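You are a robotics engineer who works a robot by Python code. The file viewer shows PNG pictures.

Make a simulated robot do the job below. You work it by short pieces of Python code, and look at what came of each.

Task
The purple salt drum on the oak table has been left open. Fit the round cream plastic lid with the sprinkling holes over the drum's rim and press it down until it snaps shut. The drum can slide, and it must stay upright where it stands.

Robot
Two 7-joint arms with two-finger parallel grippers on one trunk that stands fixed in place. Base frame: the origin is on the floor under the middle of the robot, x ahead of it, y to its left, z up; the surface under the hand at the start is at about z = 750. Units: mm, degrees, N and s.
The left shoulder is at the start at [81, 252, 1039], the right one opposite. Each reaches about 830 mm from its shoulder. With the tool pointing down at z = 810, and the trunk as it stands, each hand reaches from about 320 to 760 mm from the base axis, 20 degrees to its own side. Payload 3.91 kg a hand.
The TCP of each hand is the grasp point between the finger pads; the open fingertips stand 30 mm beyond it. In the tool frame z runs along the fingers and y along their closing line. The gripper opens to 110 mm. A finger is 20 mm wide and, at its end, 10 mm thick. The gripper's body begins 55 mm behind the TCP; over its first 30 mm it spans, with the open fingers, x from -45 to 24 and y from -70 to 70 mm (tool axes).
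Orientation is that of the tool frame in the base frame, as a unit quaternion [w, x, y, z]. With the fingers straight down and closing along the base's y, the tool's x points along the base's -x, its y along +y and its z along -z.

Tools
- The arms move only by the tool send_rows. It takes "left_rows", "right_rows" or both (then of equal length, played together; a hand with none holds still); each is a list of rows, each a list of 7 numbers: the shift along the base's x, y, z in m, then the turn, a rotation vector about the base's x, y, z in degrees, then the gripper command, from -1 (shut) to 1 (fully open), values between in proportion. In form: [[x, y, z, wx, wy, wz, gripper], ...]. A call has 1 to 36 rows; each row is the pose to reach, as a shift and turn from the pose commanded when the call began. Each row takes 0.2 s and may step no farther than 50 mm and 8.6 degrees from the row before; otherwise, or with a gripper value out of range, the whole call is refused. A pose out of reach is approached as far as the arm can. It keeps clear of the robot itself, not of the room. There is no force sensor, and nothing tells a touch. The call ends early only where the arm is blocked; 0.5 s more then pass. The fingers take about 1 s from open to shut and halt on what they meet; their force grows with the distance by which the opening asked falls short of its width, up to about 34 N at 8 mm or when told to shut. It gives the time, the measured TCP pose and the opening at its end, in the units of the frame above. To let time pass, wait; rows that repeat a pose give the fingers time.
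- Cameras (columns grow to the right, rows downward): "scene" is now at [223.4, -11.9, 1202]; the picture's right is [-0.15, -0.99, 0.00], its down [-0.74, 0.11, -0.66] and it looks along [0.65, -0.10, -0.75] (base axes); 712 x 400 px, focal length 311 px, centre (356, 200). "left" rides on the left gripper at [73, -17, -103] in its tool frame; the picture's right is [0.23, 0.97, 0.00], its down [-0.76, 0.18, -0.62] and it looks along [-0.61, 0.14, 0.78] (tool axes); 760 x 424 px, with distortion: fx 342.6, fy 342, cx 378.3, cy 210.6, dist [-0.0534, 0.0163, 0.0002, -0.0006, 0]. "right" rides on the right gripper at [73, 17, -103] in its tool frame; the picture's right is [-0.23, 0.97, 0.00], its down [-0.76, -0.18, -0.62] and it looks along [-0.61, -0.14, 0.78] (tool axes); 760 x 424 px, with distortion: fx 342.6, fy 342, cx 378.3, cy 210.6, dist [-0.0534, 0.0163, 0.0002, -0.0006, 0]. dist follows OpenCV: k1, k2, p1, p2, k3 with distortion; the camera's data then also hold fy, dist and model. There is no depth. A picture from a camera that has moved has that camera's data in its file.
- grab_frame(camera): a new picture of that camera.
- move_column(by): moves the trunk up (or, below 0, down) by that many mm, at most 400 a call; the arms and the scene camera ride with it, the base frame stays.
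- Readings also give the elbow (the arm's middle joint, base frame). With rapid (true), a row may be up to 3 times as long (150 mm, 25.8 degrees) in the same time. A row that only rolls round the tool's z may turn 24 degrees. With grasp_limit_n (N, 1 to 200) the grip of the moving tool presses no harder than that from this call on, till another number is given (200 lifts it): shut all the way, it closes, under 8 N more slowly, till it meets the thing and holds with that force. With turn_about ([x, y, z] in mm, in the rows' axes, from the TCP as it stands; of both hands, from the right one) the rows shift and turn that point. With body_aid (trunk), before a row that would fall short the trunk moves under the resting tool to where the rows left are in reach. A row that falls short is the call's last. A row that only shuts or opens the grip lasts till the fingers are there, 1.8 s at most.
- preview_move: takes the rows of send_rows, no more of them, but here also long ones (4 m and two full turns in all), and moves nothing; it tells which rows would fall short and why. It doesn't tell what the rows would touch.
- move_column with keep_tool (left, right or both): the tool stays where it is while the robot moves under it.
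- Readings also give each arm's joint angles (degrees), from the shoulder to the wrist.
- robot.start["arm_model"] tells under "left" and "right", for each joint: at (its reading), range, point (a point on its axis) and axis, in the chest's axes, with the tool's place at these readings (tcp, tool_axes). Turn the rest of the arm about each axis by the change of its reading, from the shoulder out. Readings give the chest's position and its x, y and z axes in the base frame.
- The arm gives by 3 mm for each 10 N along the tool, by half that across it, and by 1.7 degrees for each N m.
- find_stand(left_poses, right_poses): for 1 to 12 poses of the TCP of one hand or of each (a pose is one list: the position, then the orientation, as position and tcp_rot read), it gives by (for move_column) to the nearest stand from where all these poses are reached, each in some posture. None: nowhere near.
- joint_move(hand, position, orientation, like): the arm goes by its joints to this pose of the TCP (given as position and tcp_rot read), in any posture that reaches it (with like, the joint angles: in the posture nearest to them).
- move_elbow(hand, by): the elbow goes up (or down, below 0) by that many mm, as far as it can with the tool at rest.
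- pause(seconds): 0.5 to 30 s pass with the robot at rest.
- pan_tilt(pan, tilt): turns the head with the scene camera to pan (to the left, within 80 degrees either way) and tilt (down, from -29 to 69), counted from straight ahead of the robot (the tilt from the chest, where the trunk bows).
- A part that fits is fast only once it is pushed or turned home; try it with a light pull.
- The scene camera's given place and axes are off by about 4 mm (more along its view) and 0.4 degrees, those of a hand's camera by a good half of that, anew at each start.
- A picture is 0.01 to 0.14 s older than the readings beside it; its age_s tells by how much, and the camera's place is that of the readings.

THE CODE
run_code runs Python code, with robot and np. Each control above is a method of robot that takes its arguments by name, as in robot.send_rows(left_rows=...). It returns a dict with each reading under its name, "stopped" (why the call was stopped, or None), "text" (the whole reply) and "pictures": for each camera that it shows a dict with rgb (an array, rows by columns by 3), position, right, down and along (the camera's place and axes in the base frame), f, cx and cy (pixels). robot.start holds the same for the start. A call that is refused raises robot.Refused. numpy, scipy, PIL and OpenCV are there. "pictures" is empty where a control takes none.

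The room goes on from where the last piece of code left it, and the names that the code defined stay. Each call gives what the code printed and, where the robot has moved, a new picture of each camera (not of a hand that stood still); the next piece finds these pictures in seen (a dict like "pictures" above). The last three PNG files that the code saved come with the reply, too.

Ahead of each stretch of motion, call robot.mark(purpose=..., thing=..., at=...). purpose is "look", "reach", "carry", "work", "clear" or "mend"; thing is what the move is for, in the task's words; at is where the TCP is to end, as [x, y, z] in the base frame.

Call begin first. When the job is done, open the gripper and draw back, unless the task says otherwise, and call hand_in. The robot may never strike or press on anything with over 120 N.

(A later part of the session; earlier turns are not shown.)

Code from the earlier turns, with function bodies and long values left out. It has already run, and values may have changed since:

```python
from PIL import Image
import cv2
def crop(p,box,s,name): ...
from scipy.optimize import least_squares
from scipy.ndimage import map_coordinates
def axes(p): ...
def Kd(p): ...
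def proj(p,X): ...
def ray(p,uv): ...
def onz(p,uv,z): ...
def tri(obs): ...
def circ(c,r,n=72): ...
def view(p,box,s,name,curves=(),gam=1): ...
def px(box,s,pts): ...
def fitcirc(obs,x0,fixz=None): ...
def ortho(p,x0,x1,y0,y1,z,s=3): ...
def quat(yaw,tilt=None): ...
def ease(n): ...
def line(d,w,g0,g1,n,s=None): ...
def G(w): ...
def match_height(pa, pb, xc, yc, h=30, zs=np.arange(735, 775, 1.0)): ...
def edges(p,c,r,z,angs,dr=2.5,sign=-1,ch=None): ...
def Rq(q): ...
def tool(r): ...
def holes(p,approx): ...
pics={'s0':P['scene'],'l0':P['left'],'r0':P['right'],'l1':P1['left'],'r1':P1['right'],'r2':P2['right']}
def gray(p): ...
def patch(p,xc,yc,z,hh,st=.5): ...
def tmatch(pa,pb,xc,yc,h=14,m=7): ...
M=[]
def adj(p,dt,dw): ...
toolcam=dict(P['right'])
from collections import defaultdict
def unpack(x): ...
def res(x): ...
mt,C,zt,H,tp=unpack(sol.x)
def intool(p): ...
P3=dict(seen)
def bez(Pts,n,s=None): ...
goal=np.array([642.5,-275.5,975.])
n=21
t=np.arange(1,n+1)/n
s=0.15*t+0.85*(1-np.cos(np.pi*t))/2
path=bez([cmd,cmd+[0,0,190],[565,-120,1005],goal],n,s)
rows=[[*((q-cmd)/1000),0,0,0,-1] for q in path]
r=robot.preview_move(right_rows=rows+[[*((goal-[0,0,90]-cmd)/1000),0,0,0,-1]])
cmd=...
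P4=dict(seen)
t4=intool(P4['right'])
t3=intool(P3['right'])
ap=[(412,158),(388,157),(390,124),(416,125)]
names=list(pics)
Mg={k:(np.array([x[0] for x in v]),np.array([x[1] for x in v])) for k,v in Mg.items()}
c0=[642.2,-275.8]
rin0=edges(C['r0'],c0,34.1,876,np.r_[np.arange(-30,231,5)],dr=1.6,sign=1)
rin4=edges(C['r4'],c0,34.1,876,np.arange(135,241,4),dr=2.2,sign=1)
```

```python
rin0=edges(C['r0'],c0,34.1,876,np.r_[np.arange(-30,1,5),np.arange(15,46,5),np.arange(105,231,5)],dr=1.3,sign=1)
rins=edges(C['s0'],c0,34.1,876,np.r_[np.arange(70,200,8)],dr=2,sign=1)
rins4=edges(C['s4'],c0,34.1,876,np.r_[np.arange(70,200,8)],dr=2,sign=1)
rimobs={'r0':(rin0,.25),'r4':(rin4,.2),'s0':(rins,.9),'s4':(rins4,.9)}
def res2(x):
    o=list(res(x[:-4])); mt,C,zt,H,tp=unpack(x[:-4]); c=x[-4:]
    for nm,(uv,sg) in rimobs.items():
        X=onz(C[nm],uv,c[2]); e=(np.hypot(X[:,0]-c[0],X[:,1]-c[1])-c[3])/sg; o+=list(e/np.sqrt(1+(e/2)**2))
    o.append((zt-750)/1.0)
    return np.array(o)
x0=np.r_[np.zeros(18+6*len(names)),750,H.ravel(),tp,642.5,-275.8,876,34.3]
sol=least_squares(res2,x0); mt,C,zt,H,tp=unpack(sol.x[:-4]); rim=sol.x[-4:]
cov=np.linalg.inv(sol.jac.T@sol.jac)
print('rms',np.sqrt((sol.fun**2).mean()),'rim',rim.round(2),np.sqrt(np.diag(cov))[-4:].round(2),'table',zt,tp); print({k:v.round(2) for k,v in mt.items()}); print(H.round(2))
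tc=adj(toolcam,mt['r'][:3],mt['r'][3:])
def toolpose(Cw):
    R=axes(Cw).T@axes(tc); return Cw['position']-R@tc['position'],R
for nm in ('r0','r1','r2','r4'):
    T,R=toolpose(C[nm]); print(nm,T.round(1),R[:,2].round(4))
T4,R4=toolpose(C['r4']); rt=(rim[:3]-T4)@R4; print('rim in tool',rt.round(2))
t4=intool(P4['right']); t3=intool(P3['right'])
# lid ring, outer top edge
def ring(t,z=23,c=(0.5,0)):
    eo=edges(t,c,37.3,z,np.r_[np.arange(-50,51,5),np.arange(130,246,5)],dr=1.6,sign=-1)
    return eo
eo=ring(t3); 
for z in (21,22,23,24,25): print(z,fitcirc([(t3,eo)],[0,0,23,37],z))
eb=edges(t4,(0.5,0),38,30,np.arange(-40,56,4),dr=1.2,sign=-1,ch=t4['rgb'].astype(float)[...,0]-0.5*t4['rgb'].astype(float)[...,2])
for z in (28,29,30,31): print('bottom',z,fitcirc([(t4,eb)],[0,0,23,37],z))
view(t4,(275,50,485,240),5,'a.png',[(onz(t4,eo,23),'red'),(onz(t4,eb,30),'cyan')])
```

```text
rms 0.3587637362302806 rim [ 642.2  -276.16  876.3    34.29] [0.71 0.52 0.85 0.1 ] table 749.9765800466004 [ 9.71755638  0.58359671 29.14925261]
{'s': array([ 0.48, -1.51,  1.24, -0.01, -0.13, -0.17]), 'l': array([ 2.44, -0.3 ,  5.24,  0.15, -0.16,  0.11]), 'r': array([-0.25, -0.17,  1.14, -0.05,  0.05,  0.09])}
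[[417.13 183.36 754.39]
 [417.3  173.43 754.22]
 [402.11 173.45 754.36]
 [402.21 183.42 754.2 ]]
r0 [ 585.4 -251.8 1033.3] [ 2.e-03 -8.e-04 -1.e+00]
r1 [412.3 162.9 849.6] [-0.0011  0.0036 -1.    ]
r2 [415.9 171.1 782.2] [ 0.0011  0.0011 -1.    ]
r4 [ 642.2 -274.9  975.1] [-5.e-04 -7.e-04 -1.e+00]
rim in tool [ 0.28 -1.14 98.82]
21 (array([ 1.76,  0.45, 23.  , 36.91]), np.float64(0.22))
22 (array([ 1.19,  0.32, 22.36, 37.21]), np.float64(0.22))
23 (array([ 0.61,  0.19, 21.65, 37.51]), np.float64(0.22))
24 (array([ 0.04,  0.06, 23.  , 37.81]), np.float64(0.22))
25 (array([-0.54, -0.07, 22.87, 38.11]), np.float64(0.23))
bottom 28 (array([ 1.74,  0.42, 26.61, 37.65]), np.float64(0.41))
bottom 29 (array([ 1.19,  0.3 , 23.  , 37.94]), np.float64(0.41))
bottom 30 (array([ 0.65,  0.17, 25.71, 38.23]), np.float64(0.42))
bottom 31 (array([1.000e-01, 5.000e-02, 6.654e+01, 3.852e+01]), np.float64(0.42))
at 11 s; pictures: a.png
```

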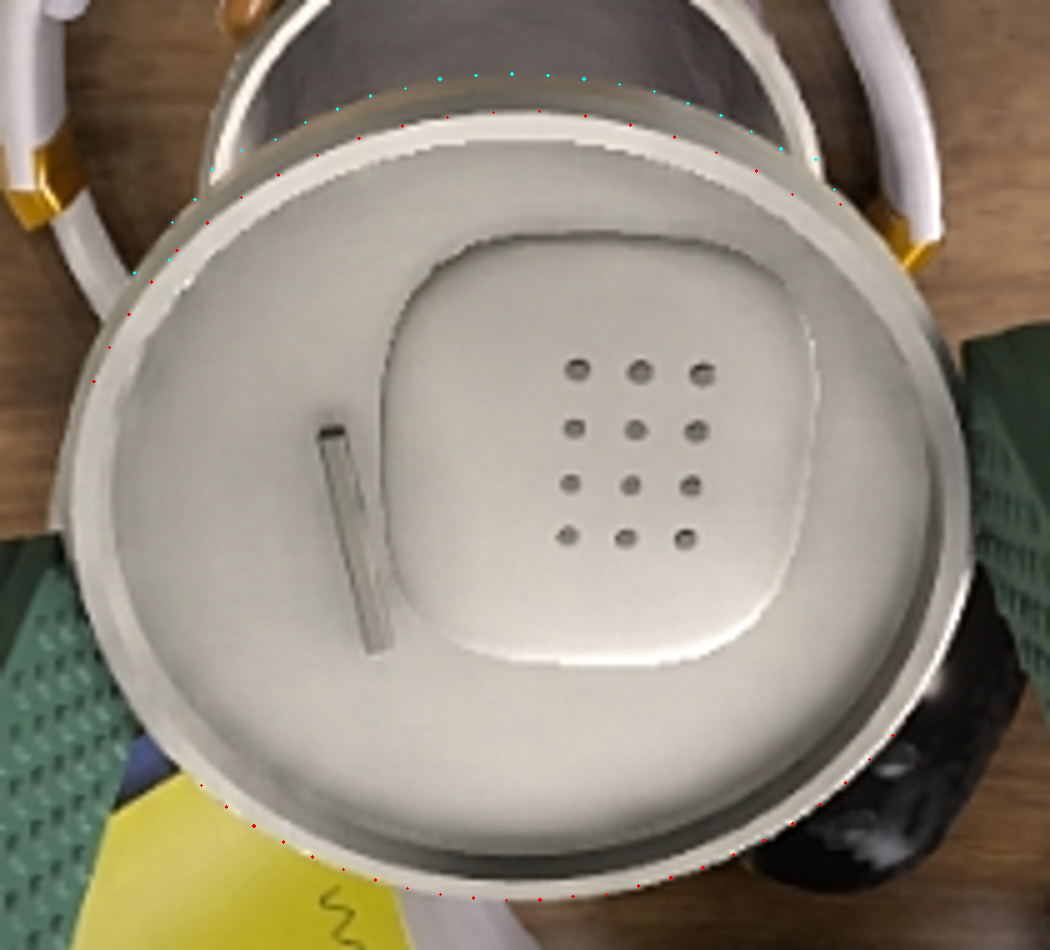

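```python
lidc=np.array([0.6,0.2,30.])
d=rim[:3]-(T4+R4@lidc)+[0,0,8]; print(d)
rows=line(d,[0,0,0],-1,-1,7)
robot.mark(purpose='carry',thing='round cream plastic lid',at=(cmd+d).tolist())
r5=robot.send_rows(right_rows=rows); cmd=cmd+d; print(r5['text'])
```

```text
[  0.62341255  -1.26092921 -60.82397091]
time_s: 13.1
left_position: [408.3, 404.5, 1082.6]
left_tcp_rot: [0.0, 0.001, 1.0, 0.0]
left_grip_width: 110.0
left_joint angles: [168.4, 71.0, -101.0, 106.5, 114.0, -115.5, 39.6]
left_elbow: [180.3, 559.4, 1128.2]
right_position: [643.3, -278.0, 912.3]
right_tcp_rot: [-0.001, -0.131, 0.991, 0.0]
right_grip_width: 76.2
right_joint angles: [129.3, 34.6, -88.0, 67.0, -87.8, 96.7, -162.4]
right_elbow: [369.4, -416.5, 1067.3]
right joints allow a turn about the tool's z of: [330.0, -10.0]
trunk travel left (down, up): [-300.0, 214.0]
chest position: [64.4, -0.8, 1048.2]
chest axes: [[0.832, 0.0, -0.5548], [0.0, 1.0, 0.0], [0.5548, 0.0, 0.832]]
head pan, tilt: [-8.6, 48.6]
at 13 s; pictures: scene, right
```

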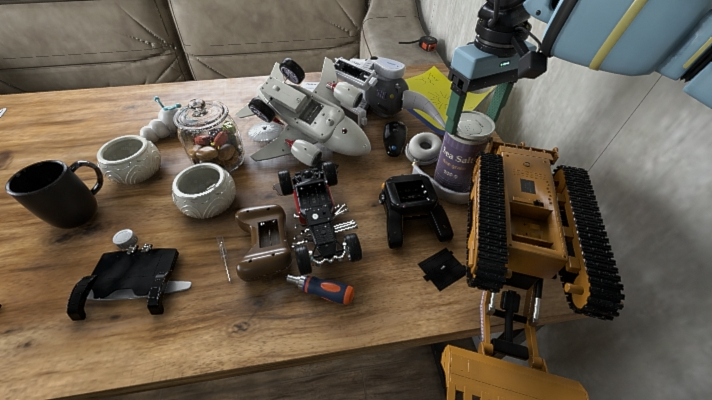

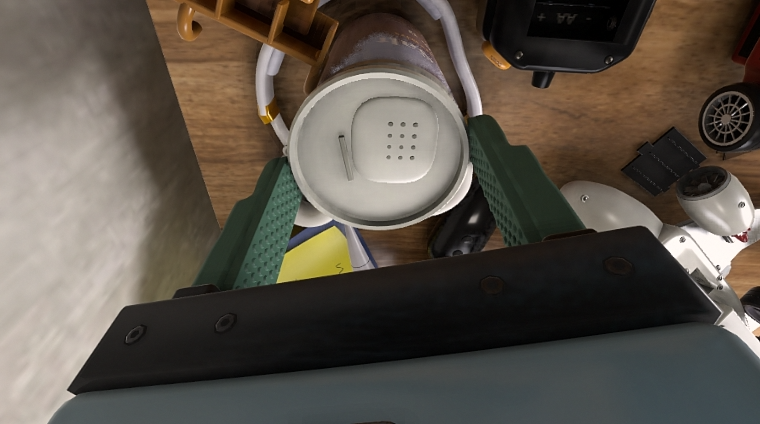

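```python
P5=dict(seen)
pics['r5']=P5['right']; pics['s5']=P5['scene']; names=list(pics)
for a_,b_ in [('r0','r5'),('r4','r5'),('s0','r5'),('s0','s5')]:
    k=0
    for xc in range(350,900,12 if 'r' in a_+b_ else 30):
        for yc in range(-420,400 if b_=='s5' else 0,12 if 'r' in a_+b_ else 30):
            m=tmatch(pics[a_],pics[b_],xc,yc,h=(10 if 'r' in a_+b_ else 14),m=5)
            if m is not None: M.append((a_,b_,m[0],m[1]));k+=1
    print(a_,b_,k)
Mg=defaultdict(list)
for a_,b_,ua,ub in M: Mg[(a_,b_)].append((ua,ub))
Mg={k:(np.array([x[0] for x in v]),np.array([x[1] for x in v])) for k,v in Mg.items()}
x0=np.r_[np.zeros(18+6*len(names)),750,H.ravel(),tp,rim]
sol=least_squares(res2,x0); mt,C,zt,H,tp=unpack(sol.x[:-4]); rim=sol.x[-4:]
print('rms',np.sqrt((sol.fun**2).mean()),'rim',rim.round(2),zt)
tc=adj(toolcam,mt['r'][:3],mt['r'][3:])
for nm in ('r4','r5'):
    T,R=toolpose(C[nm]); print(nm,T.round(2),R[:,2].round(4),'rim in tool',((rim[:3]-T)@R).round(2))
t5=intool(P5['right']); print(fitcirc([(t5,eo)],[0,0,23,37],23))
T5,R5=toolpose(C['r5'])
view(C['r5'],(285,10,475,140),6,'a.png',[(circ(rim[:3],36.8),'red'),(circ(rim[:3]-[0,0,6],37),'cyan')])
crop(P5['scene'],(430,85,520,175),11,'b.png')
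view(C['s5'],(430,85,520,175),11,'c.png',[(circ(rim[:3],36.8),'red'),(circ(T5+R5@lidc,38.2),'cyan'),(circ(T5+R5@(lidc-[0,0,7]),37.5),'lime')])
```

```text
r0 r5 73
r4 r5 87
s0 r5 25
s0 s5 61
rms 0.3434990791091487 rim [ 642.26 -276.1   876.35   34.28] 749.9693297414146
r4 [ 642.31 -274.87  975.09] [-6.e-04 -5.e-04 -1.e+00] rim in tool [ 0.29 -1.14 98.74]
r5 [ 642.78 -276.96  913.52] [-0.0015 -0.0016 -1.    ] rim in tool [ 0.21  1.01 37.17]
(array([ 0.61,  0.19, 66.56, 37.51]), np.float64(0.22))
at 13 s; pictures: a.png, b.png, c.png
```

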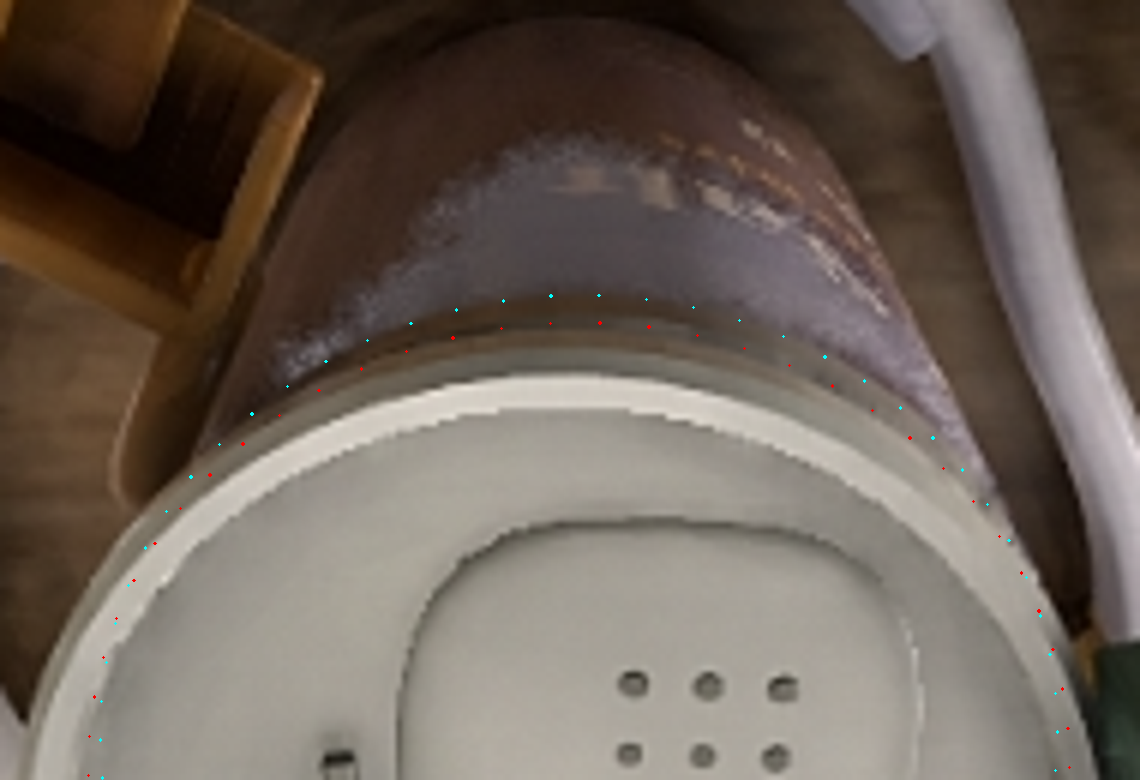

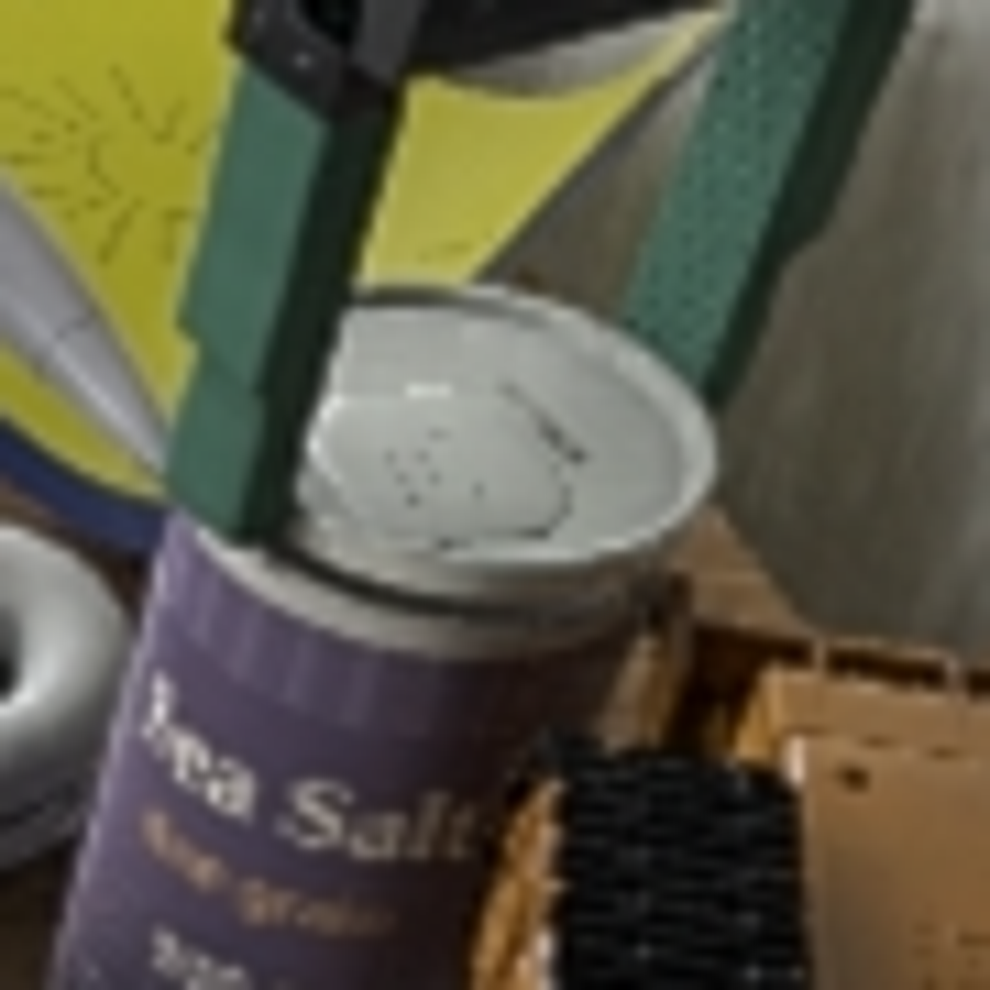

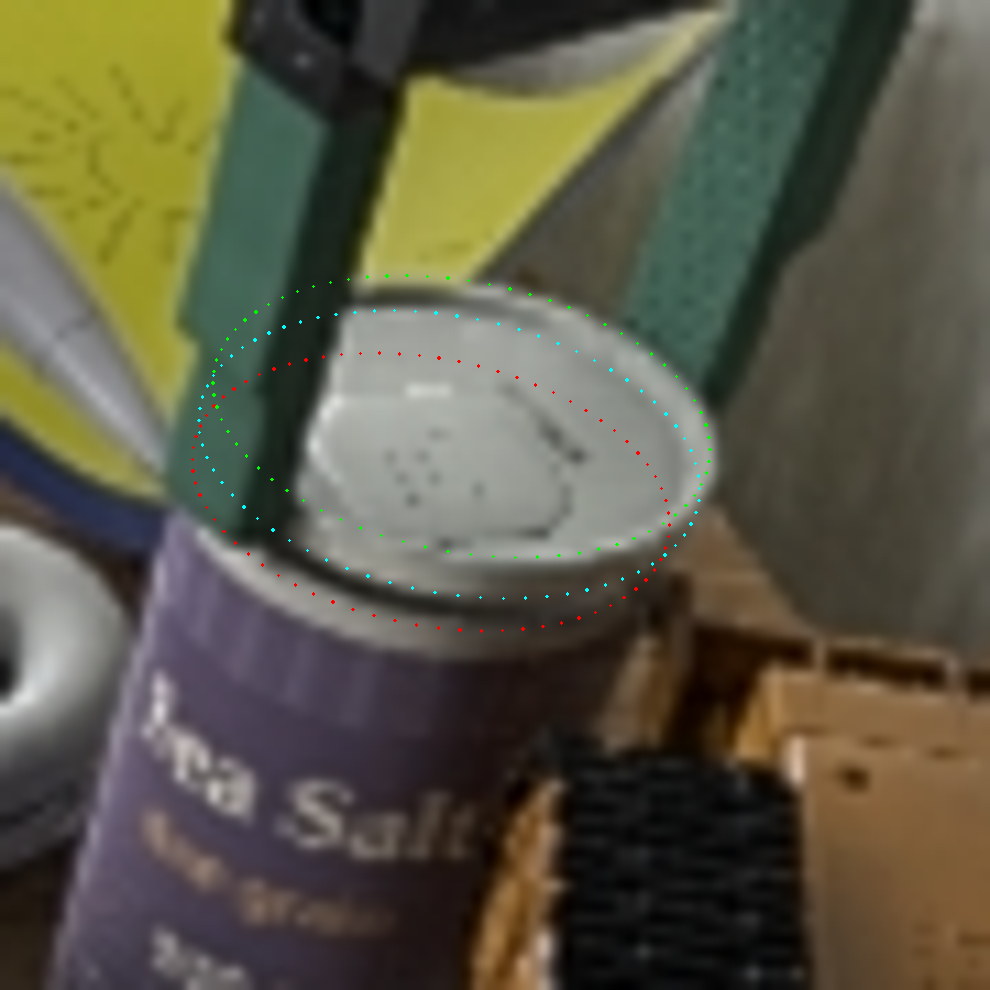

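```python
d=np.array([0.1,0.9,-14.0])
rows=[[d[0]/1000,d[1]/1000,z/1000,0,0,0,-1] for z in (-2.5,-5.5,-8.5,-11.5,-14)]
robot.mark(purpose='work',thing='round cream plastic lid',at=(cmd+d).tolist())
r6=robot.send_rows(right_rows=rows); cmd=cmd+d; print(cmd); print(r6['text'])
```

```text
[ 643.22341255 -275.86092921  900.17602909]
time_s: 14.3
left_position: [408.0, 405.2, 1083.1]
left_tcp_rot: [0.0, 0.001, 1.0, 0.0]
left_grip_width: 110.0
left_joint angles: [168.4, 71.0, -101.0, 106.5, 114.0, -115.5, 39.6]
left_elbow: [180.3, 559.4, 1128.2]
right_position: [643.4, -274.4, 905.1]
right_tcp_rot: [0.001, -0.131, 0.991, 0.0]
right_grip_width: 76.2
right_joint angles: [128.5, 34.5, -88.0, 67.1, -88.2, 95.8, -162.3]
right_elbow: [371.5, -415.1, 1063.2]
right joints allow a turn about the tool's z of: [330.0, -10.0]
trunk travel left (down, up): [-300.0, 214.0]
chest position: [63.7, 1.1, 1049.8]
chest axes: [[0.8325, -0.0002, -0.5541], [0.0, 1.0, -0.0003], [0.5541, 0.0002, 0.8325]]
head pan, tilt: [-8.6, 48.6]
at 14 s; pictures: scene, right
```

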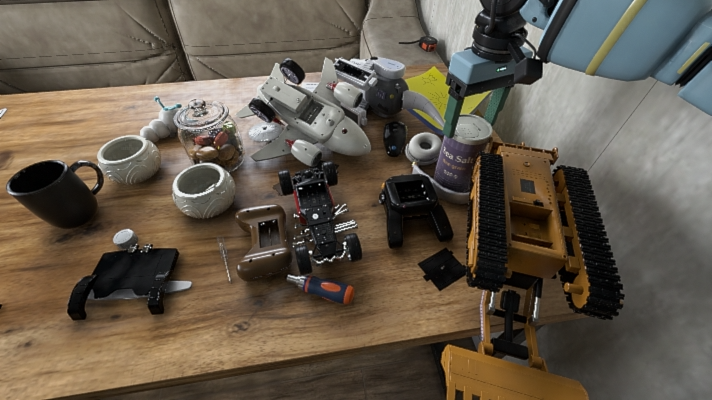

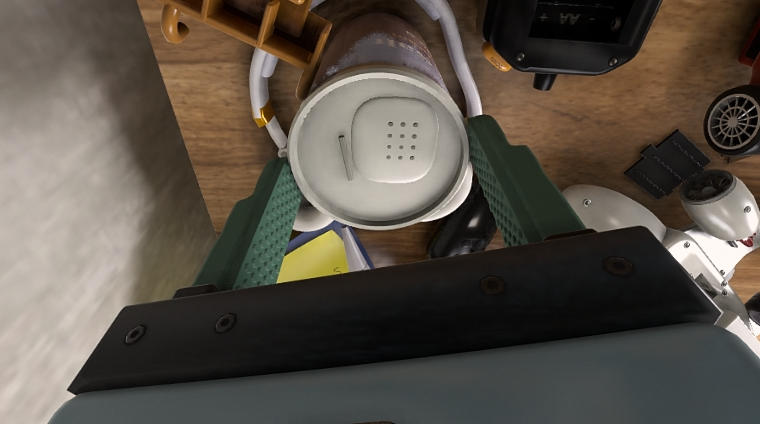

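```python
P6=dict(seen)
ref={k:C[k] for k in ('r4','r5','r0','s0')}
def locate(p,kind,refs):
    m_=mt[kind]; obs_=[]
    for rn in refs:
        for xc in range(350,900,12 if kind=='r' else 30):
            for yc in range(-420,0 if kind=='r' else 400,12 if kind=='r' else 30):
                m=tmatch(pics[rn],p,xc,yc,h=10 if kind=='r' else 14,m=5)
                if m is not None: obs_.append((onz(C[rn],m[0],zt)[0],m[1]))
    X=np.array([o[0] for o in obs_]);U=np.array([o[1] for o in obs_])
    def f(e):
        q=adj(p,m_[:3]+e[:3],m_[3:]+e[3:]); r=(onz(q,U,zt)-X)[:,:2].ravel()/0.3
        return np.r_[r/np.sqrt(1+(r/2)**2),e/np.array([.8,.8,.8,.12,.12,.12])]
    s=least_squares(f,np.zeros(6)); return adj(p,m_[:3]+s.x[:3],m_[3:]+s.x[3:]),len(X)
def report(PP,held=True):
    q,k=locate(PP['right'],'r',('r4','r5')); T,R=toolpose(q); print('n',k,'TCP',T.round(2),R[:,2].round(4),'rim in tool',((rim[:3]-T)@R).round(2))
    if held: print(holes(PP['right'],ap)-holes(t4,ap))
    return q,T,R
q6,T6,R6=report(P6)
crop(P6['right'],(275,0,485,240),5,'a.png')
crop(P6['scene'],(430,85,520,175),11,'b.png')
```

```text
n 175 TCP [ 643.15 -275.23  906.1 ] [ 2.5e-03 -6.0e-04 -1.0e+00] rim in tool [ 1.15 -0.58 29.75]
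[[ 0.0278737   0.03256198]
 [-0.09894881 -0.05371612]
 [ 0.04392024  0.07387779]
 [ 0.0739796  -0.02892805]]
at 14 s; pictures: a.png, b.png
```

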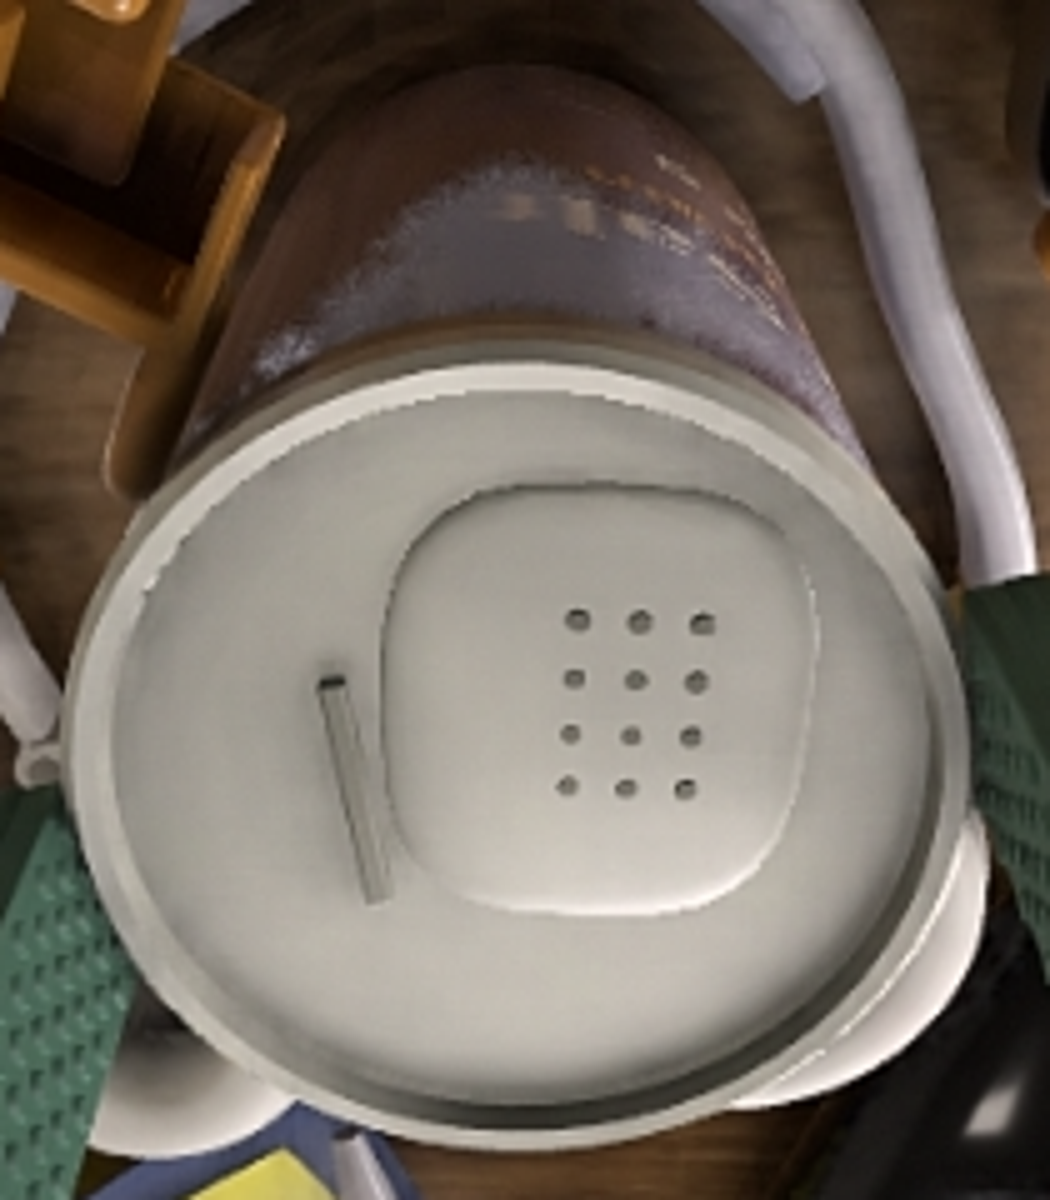

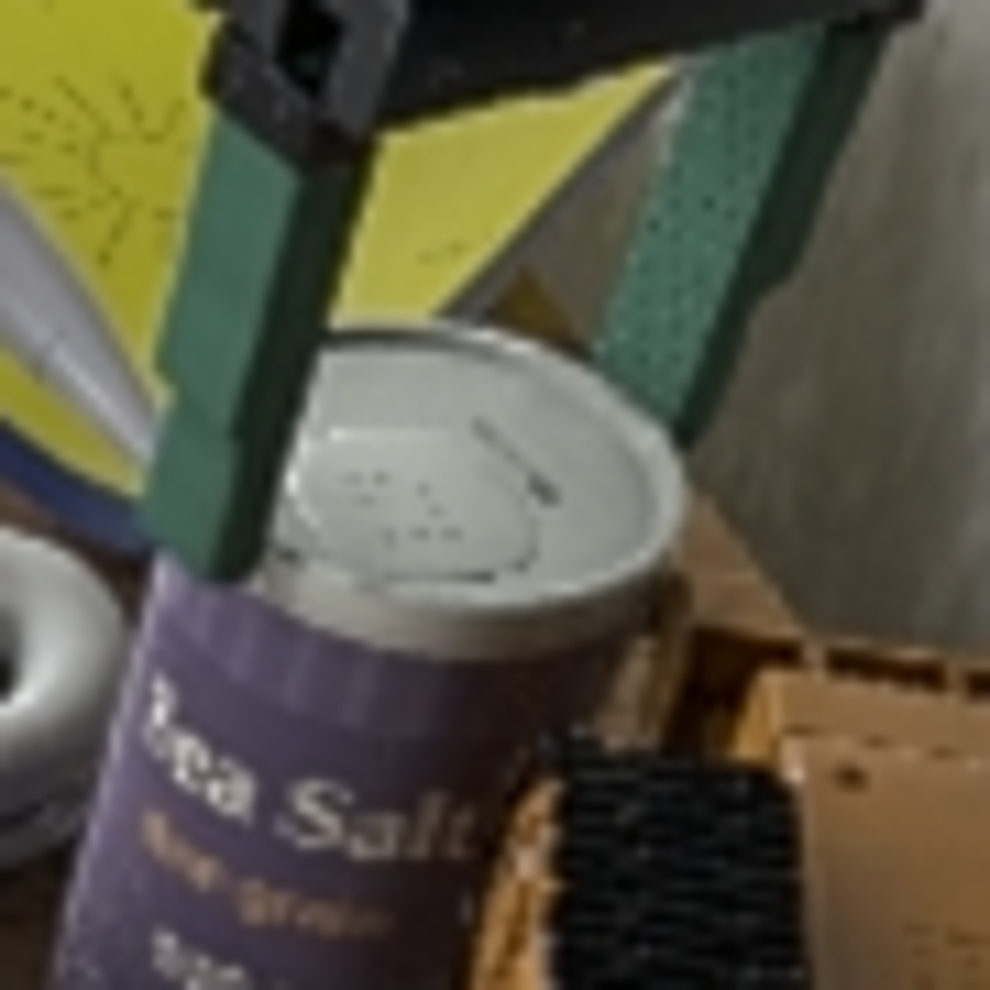

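```python
d=np.array([-0.3,-0.9,-8.0])
rows=[[d[0]/1000,d[1]/1000,z/1000,0,0,0,-1] for z in (-1.5,-3.5,-6,-8)]
robot.mark(purpose='work',thing='round cream plastic lid',at=[642.8,-276,901])
r7=robot.send_rows(right_rows=rows,grasp_limit_n=200); cmd=cmd+d; print(cmd); print(r7['text'])
```

```text
[ 642.92341255 -276.76092921  892.17602909]
time_s: 15.4
left_position: [407.6, 406.9, 1083.3]
left_tcp_rot: [0.001, 0.001, 1.0, 0.0]
left_grip_width: 110.0
left_joint angles: [168.4, 71.0, -101.0, 106.5, 114.0, -115.5, 39.6]
left_elbow: [180.3, 559.4, 1128.2]
right_position: [642.9, -274.7, 905.0]
right_tcp_rot: [0.007, -0.131, 0.991, 0.001]
right_grip_width: 75.9
right_joint angles: [128.3, 34.9, -87.8, 67.6, -88.4, 95.2, -162.2]
right_elbow: [367.7, -418.8, 1060.8]
right joints allow a turn about the tool's z of: [330.0, -10.0]
trunk travel left (down, up): [-300.0, 214.0]
chest position: [63.9, 1.1, 1048.5]
chest axes: [[0.8331, -0.0004, -0.5532], [0.0, 1.0, -0.0007], [0.5532, 0.0006, 0.8331]]
head pan, tilt: [-8.6, 48.6]
at 15 s; pictures: scene
```

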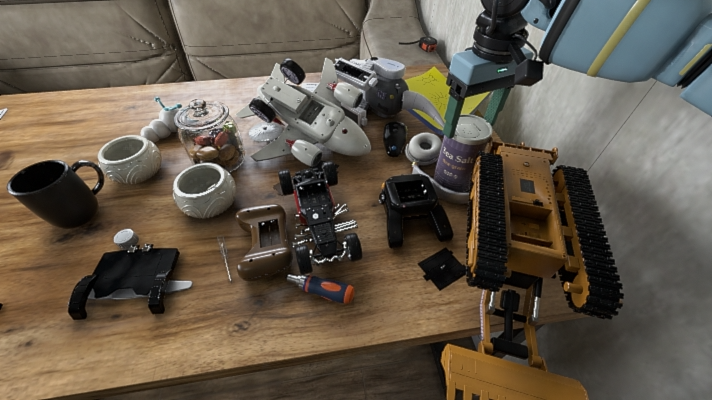

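```python
P7=dict(seen); P7['right']=robot.grab_frame(camera='right')['pictures']['right']
q7,T7,R7=report(P7)
crop(P7['right'],(275,0,485,240),5,'a.png')
crop(P7['scene'],(430,85,520,175),11,'b.png')
```

```text
n 174 TCP [ 642.66 -275.42  906.15] [ 0.013   0.0028 -0.9999] rim in tool [ 0.96 -0.54 29.79]
[[ 0.0421261   0.00883005]
 [-0.12358583 -0.00779152]
 [ 0.06293782  0.331594  ]
 [ 0.08558158  0.11635814]]
at 15 s; pictures: a.png, b.png
```

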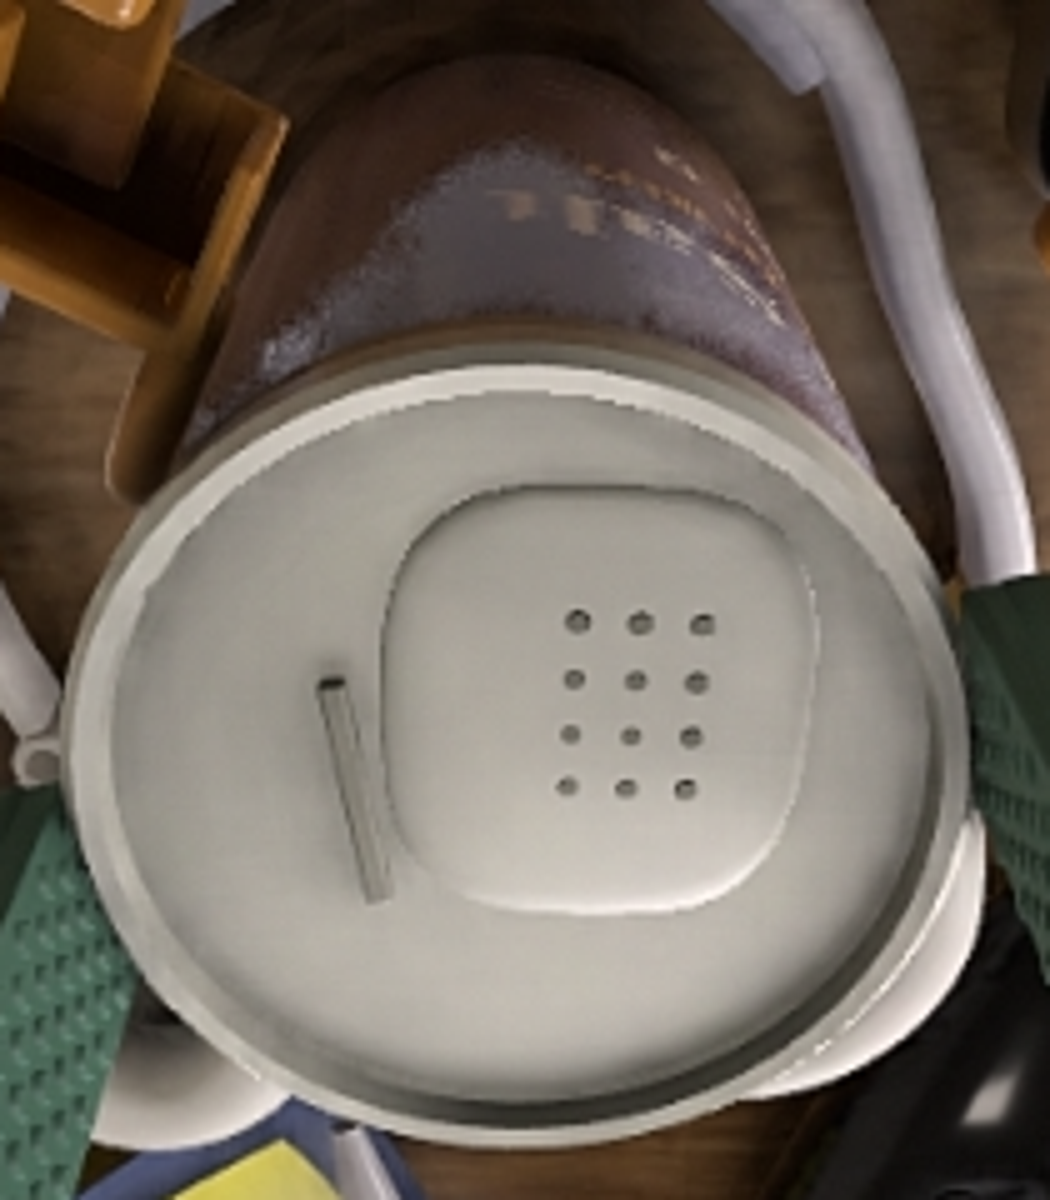

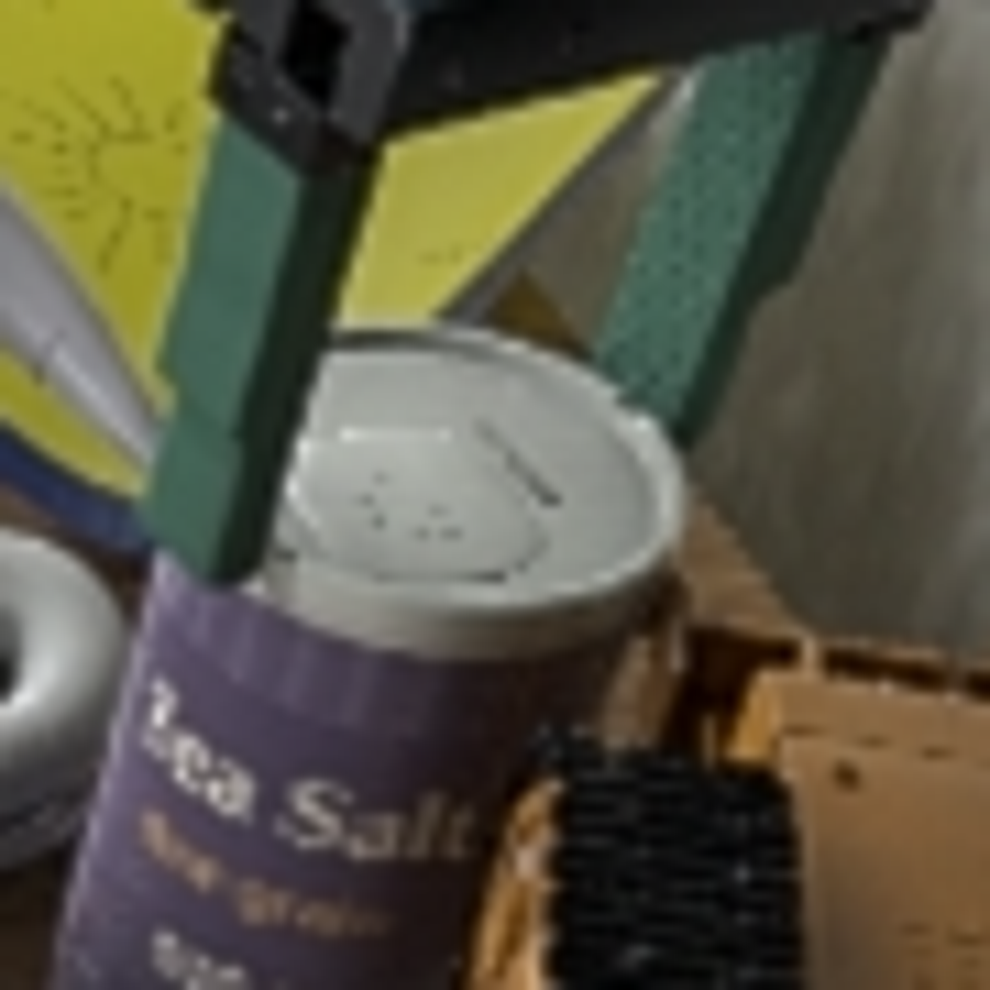

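```python
qs7,k=locate(P7['scene'],'s',('s0',)); qs6,k=locate(P6['scene'],'s',('s0',))
def prof(q,c,r,zs,angs):
    g=q['rgb'].astype(float); out=[]
    for z in zs:
        a=np.radians(angs); X=np.c_[c[0]+r*np.cos(a),c[1]+r*np.sin(a),np.full(len(a),z)]; uv=proj(q,X)
        out.append([map_coordinates(g[...,i],[uv[:,1],uv[:,0]],order=3).mean() for i in range(3)])
    return np.array(out)
zs=np.arange(896,862,-1.); angs=np.arange(140,176,1.)
pr={nm:prof(q,rim[:2],37.3,zs,angs) for nm,q in (('open',C['s0']),('gap',C['s5']),('20N',qs6),('45N',qs7))}
T4,R4=toolpose(C['r4'])
pr['alone(+68.9)']=prof(C['s4'],(T4+R4@lidc)[:2],37.3,zs+68.9,angs)
print(list(pr))
for i,z in enumerate(zs): print(z,'  '.join('%4d%4d%4d'%tuple(v[i]) for v in pr.values()))
def unwrap(q,c,r,z0,z1,a0=90,a1=215):
    zs=np.arange(z1,z0,-.125); a=np.radians(np.arange(a0,a1,.15)); A,Z=np.meshgrid(a,zs)
    uv=proj(q,np.c_[c[0]+r*np.cos(A.ravel()),c[1]+r*np.sin(A.ravel()),Z.ravel()]).reshape(A.shape+(2,)).astype(np.float32)
    return cv2.remap(q['rgb'],uv[...,0],uv[...,1],cv2.INTER_CUBIC)
Image.fromarray(np.vstack([unwrap(q,rim[:2],37.3,862,894) for q in (C['s0'],C['s5'],qs7)]+[unwrap(C['s4'],(T4+R4@lidc)[:2],37.3,862+68.9,894+68.9)])).save('a.png')
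```

```text
['open', 'gap', '20N', '45N', 'alone(+68.9)']
896.0   57  55  52   139 142 136   154 159 152   154 158 151   152 156 149
895.0   55  53  50   133 136 130   154 158 151   152 156 149   157 160 153
894.0   53  51  47   132 136 130   150 154 147   146 151 144   158 161 155
893.0   50  49  45   135 139 132   146 150 143   144 148 141   155 158 151
892.0   49  47  44   139 143 136   146 150 143   146 150 143   155 158 151
891.0   48  46  43   146 149 142   147 150 144   148 152 145   153 156 149
890.0   47  45  42   143 145 138   146 150 143   147 151 144   148 151 144
889.0   46  44  42   127 129 122   145 148 142   144 147 141   148 151 144
888.0   46  44  41   115 115 107   141 144 138   137 140 134   148 152 145
887.0   45  43  40   112 111 103   134 138 132   130 133 127   146 149 142
886.0   44  42  39   116 114 105   134 137 131   131 134 128   141 144 138
885.0   43  41  38   121 119 110   142 145 139   140 143 137   132 135 129
884.0   42  40  38   117 114 106   151 154 148   148 152 145   133 137 130
883.0   42  39  37    94  91  84   151 154 147   151 154 148   150 153 147
882.0   39  36  34    62  59  53   140 142 135   144 146 139   144 147 141
881.0   35  33  30    40  38  32   124 125 117   129 131 123   123 126 119
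880.0   41  38  35    39  37  31   113 112 104   115 115 107   116 118 110
879.0   69  66  62    56  53  48   108 106  97   107 105  97   117 117 108
878.0  110 107 101    79  76  70   108 105  95   105 102  93   118 118 108
877.0  131 128 122    96  92  85   109 105  95   106 103  94   121 120 107
876.0  123 119 112   102  98  90   109 104  94   107 102  93   120 119 101
875.0  108 104  96   104  99  92   107 101  93   105 100  92   112 111  87
874.0  104  99  92   106 101  94   107 101  94   105 100  92   103 101  72
873.0  102  96  91   103  97  93   105  98  93   103  97  92    98  96  63
872.0   89  82  80    89  83  81    92  84  82    91  84  82    98  95  62
871.0   69  61  62    69  61  63    70  63  63    70  63  64    98  95  62
870.0   54  46  49    54  46  51    55  46  50    54  47  50    96  94  61
869.0   50  42  47    50  42  49    51  42  49    50  42  48    94  91  60
868.0   52  43  51    52  44  52    53  44  52    52  43  51    93  89  59
867.0   54  45  53    54  46  55    55  45  54    53  45  54    90  86  57
866.0   54  45  55    55  46  56    55  46  55    54  45  55    87  82  54
865.0   55  45  55    54  45  56    56  46  56    54  45  55    84  79  52
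864.0   55  45  55    54  45  56    56  47  56    54  45  54    82  76  50
863.0   55  45  55    54  45  55    56  46  56    54  45  55    80  73  47
at 15 s; pictures: a.png
```

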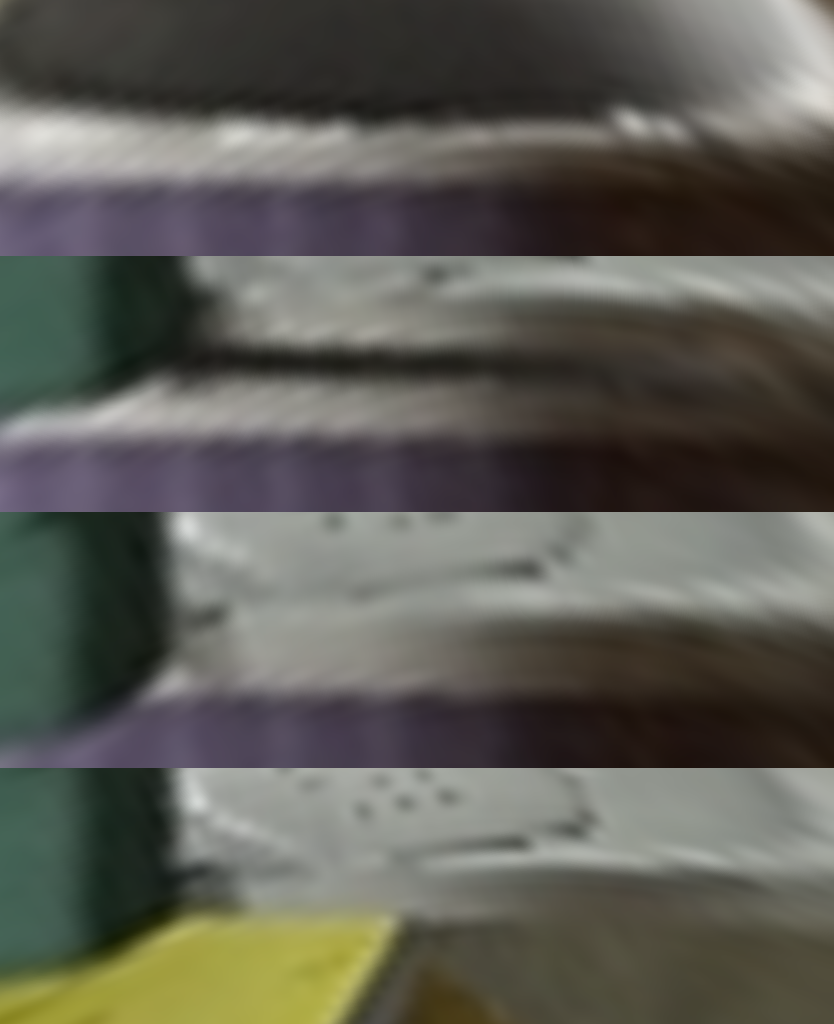

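```python
X,e=tri([(C['r0'],px((310,85),8,[(96,314)])[0]),(C['r4'],px((305,15),7,[(128,267)])[0]),(q7,px((275,0),5,[(135,468)])[0])]); print(X.round(1),e,np.hypot(*(X[:2]-rim[:2])))
w=Image.new('RGB',(1500,1000))
for i,(q,s) in enumerate(((C['r0'],12),(C['r4'],10),(q7,7))):
    u=proj(q,X)[0]; h=250/s; w.paste(Image.fromarray(q['rgb']).crop((int(u[0]-h),int(u[1]-1.3*h),int(u[0]+h),int(u[1]+.7*h))).resize((500,500),Image.BICUBIC),(500*i,0))
for i,(q,s) in enumerate(((C['s0'],16),(C['s5'],16),(qs7,16))):
    u=proj(q,X)[0]; h=250/s; a=(255*(q['rgb']/255.)**.7).astype(np.uint8); w.paste(Image.fromarray(a).crop((int(u[0]-h),int(u[1]-h),int(u[0]+h),int(u[1]+h))).resize((500,500),Image.BICUBIC),(500*i,500))
w.save('a.png')
g=t4['rgb'].astype(float).mean(2)
rs=np.arange(28,41,.5)
print('r   ',rs)
for a in (13,103,193,283,150,236):
    out=[]
    for r in rs:
        aa=np.radians(np.arange(a-6,a+6.1,1)); uv=proj(t4,np.c_[0.6+r*np.cos(aa),0.2+r*np.sin(aa),np.full(len(aa),23)]); out.append(int(map_coordinates(g,[uv[:,1],uv[:,0]],order=1).mean()))
    print(a,out)
```

```text
[ 617.8 -307.5  871.6] [array([ 0.2, -0.2]), array([ 0. , -0.2]), array([-0.4,  0.5])] 39.801702495412435
r    [28.  28.5 29.  29.5 30.  30.5 31.  31.5 32.  32.5 33.  33.5 34.  34.5
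 35.  35.5 36.  36.5 37.  37.5 38.  38.5 39.  39.5 40.  40.5]
13 [104, 118, 156, 163, 170, 173, 175, 176, 174, 172, 170, 168, 164, 158, 155, 187, 215, 213, 214, 130, 97, 99, 98, 98, 96, 92]
103 [169, 167, 164, 160, 157, 152, 146, 135, 123, 113, 109, 90, 75, 78, 113, 158, 153, 150, 157, 159, 78, 25, 29, 37, 41, 50]
193 [152, 141, 126, 111, 104, 101, 100, 82, 43, 45, 49, 50, 49, 54, 139, 177, 184, 181, 173, 131, 109, 106, 110, 110, 109, 108]
283 [166, 165, 163, 162, 160, 158, 157, 155, 153, 152, 150, 151, 169, 182, 182, 183, 181, 182, 186, 146, 73, 57, 57, 62, 63, 64]
150 [149, 138, 126, 114, 102, 95, 95, 93, 74, 54, 55, 59, 58, 70, 132, 172, 171, 173, 189, 127, 28, 7, 11, 13, 15, 16]
236 [171, 166, 161, 154, 147, 138, 135, 134, 132, 134, 137, 140, 142, 143, 157, 191, 201, 199, 197, 191, 174, 166, 165, 164, 164, 164]
at 15 s; pictures: a.png
```

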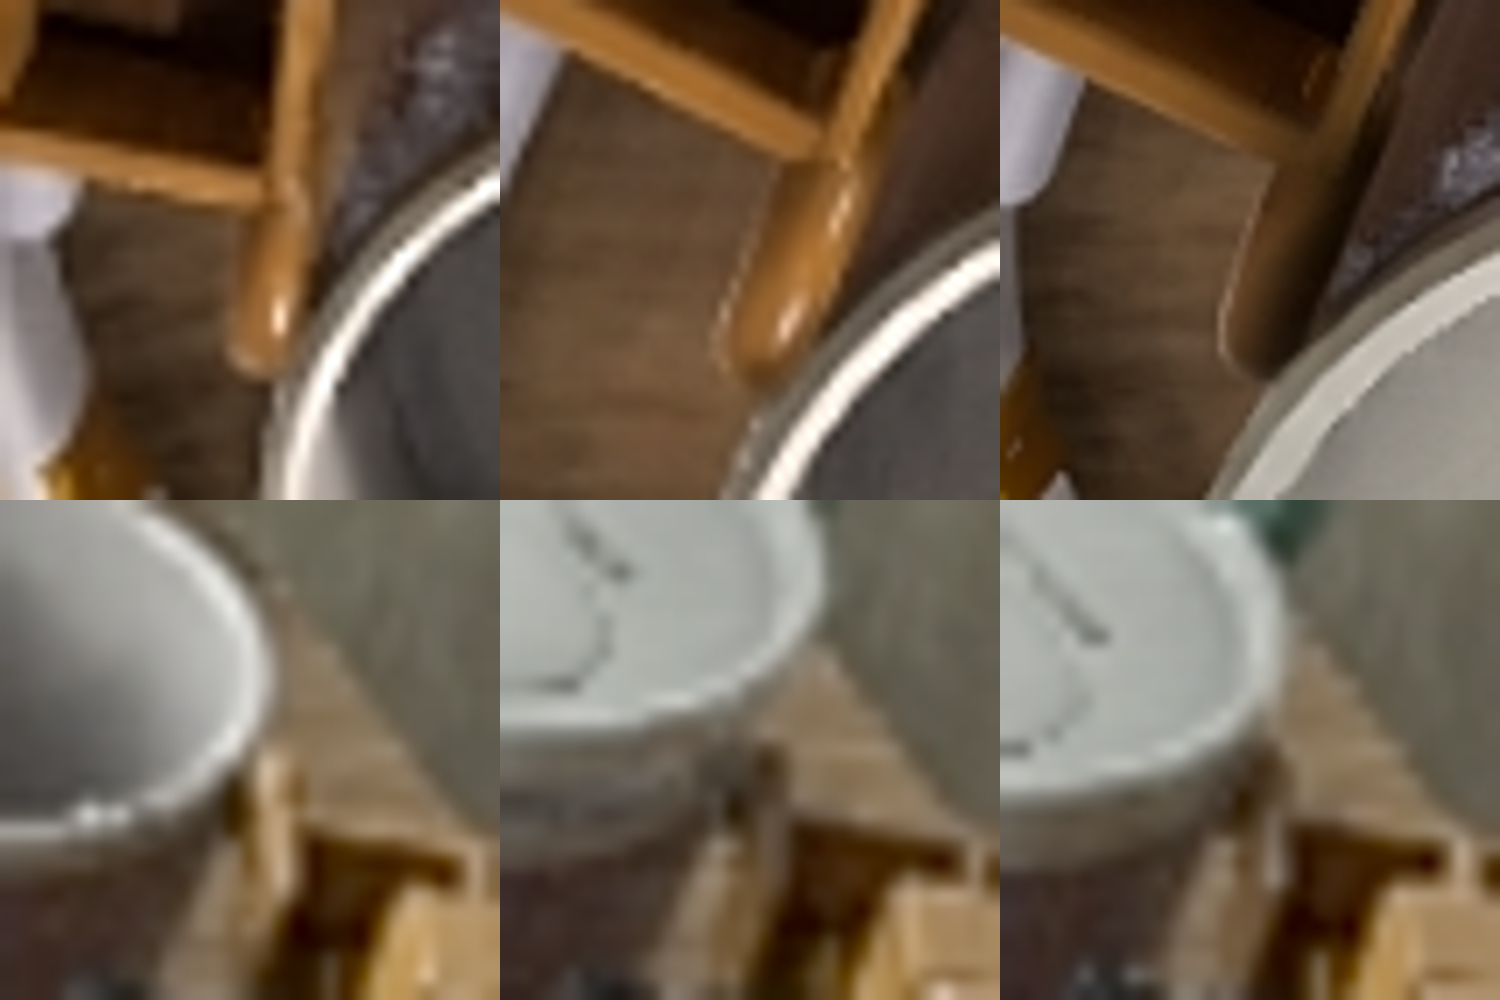

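```python
def sil(q,side,zs,c=rim[:2],r=37.):
    v=c-q['position'][:2]; D=np.hypot(*v); a0=np.arctan2(-v[1],-v[0]); a=a0+side*np.arccos(r/D)
    nrm=np.array([np.cos(a),np.sin(a)]); rs=np.arange(32,42,.1); g=q['rgb'].astype(float); acc=np.zeros((len(rs),3))
    for z in zs:
        uv=proj(q,np.c_[c[0]+rs*nrm[0],c[1]+rs*nrm[1],np.full(len(rs),z)])
        acc+=np.stack([map_coordinates(g[...,i],[uv[:,1],uv[:,0]],order=3) for i in range(3)],1)
    acc/=len(zs); s=np.log(acc[:,2]+5)-np.log(acc[:,0]+5); l=np.log(acc.mean(1))
    return round(float(np.degrees(a))%360),round(float(rs[np.abs(np.gradient(s)).argmax()]),1),round(float(rs[np.abs(np.gradient(l)).argmax()]),1)
for nm,q in (('r0',C['r0']),('r4',C['r4']),('r5',C['r5']),('r6',q6),('r7',q7)):
    print(nm,[sil(q,s,np.arange(z0,z0+20,1.)) for s in (-1,1) for z0 in (790,840)])
for nm,q in (('s0',C['s0']),('s5',C['s5']),('s7',qs7)): print(nm,[sil(q,-1,np.arange(z0,z0+25,1.)) for z0 in (790,840)])
for nm,(T,R) in (('r6',(T6,R6)),('r7',(T7,R7))): print(nm,'lid centre',(T+R@lidc).round(2),'rim',rim[:3].round(2))
Image.fromarray(np.vstack([unwrap(q,rim[:2],37.,800,872,120,250)[::2] for q in (C['r4'],C['r5'],q7)])).save('a.png')
```

```text
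r0 [(88, 38.3, 38.1), (88, 38.2, 37.9), (237, 41.4, 34.7), (237, 36.8, 37.7)]
r4 [(121, 37.7, 37.7), (121, 37.5, 32.3), (241, 36.5, 37.3), (241, 39.2, 35.0)]
r5 [(123, 37.9, 37.9), (123, 38.1, 37.9), (242, 37.3, 39.2), (242, 37.9, 37.8)]
r6 [(121, 37.9, 37.9), (121, 38.1, 38.0), (241, 38.0, 40.3), (241, 37.2, 37.1)]
r7 [(121, 38.0, 37.9), (121, 38.1, 38.0), (242, 39.4, 39.5), (242, 36.9, 36.8)]
s0 [(62, 39.4, 38.3), (62, 40.1, 38.3)]
s5 [(62, 39.0, 38.1), (62, 40.1, 38.3)]
s7 [(62, 39.1, 38.2), (62, 39.9, 38.4)]
r6 lid centre [ 642.59 -275.2   876.1 ] rim [ 642.26 -276.1   876.35]
r7 lid centre [ 642.42 -275.29  876.14] rim [ 642.26 -276.1   876.35]
at 15 s; pictures: a.png
```

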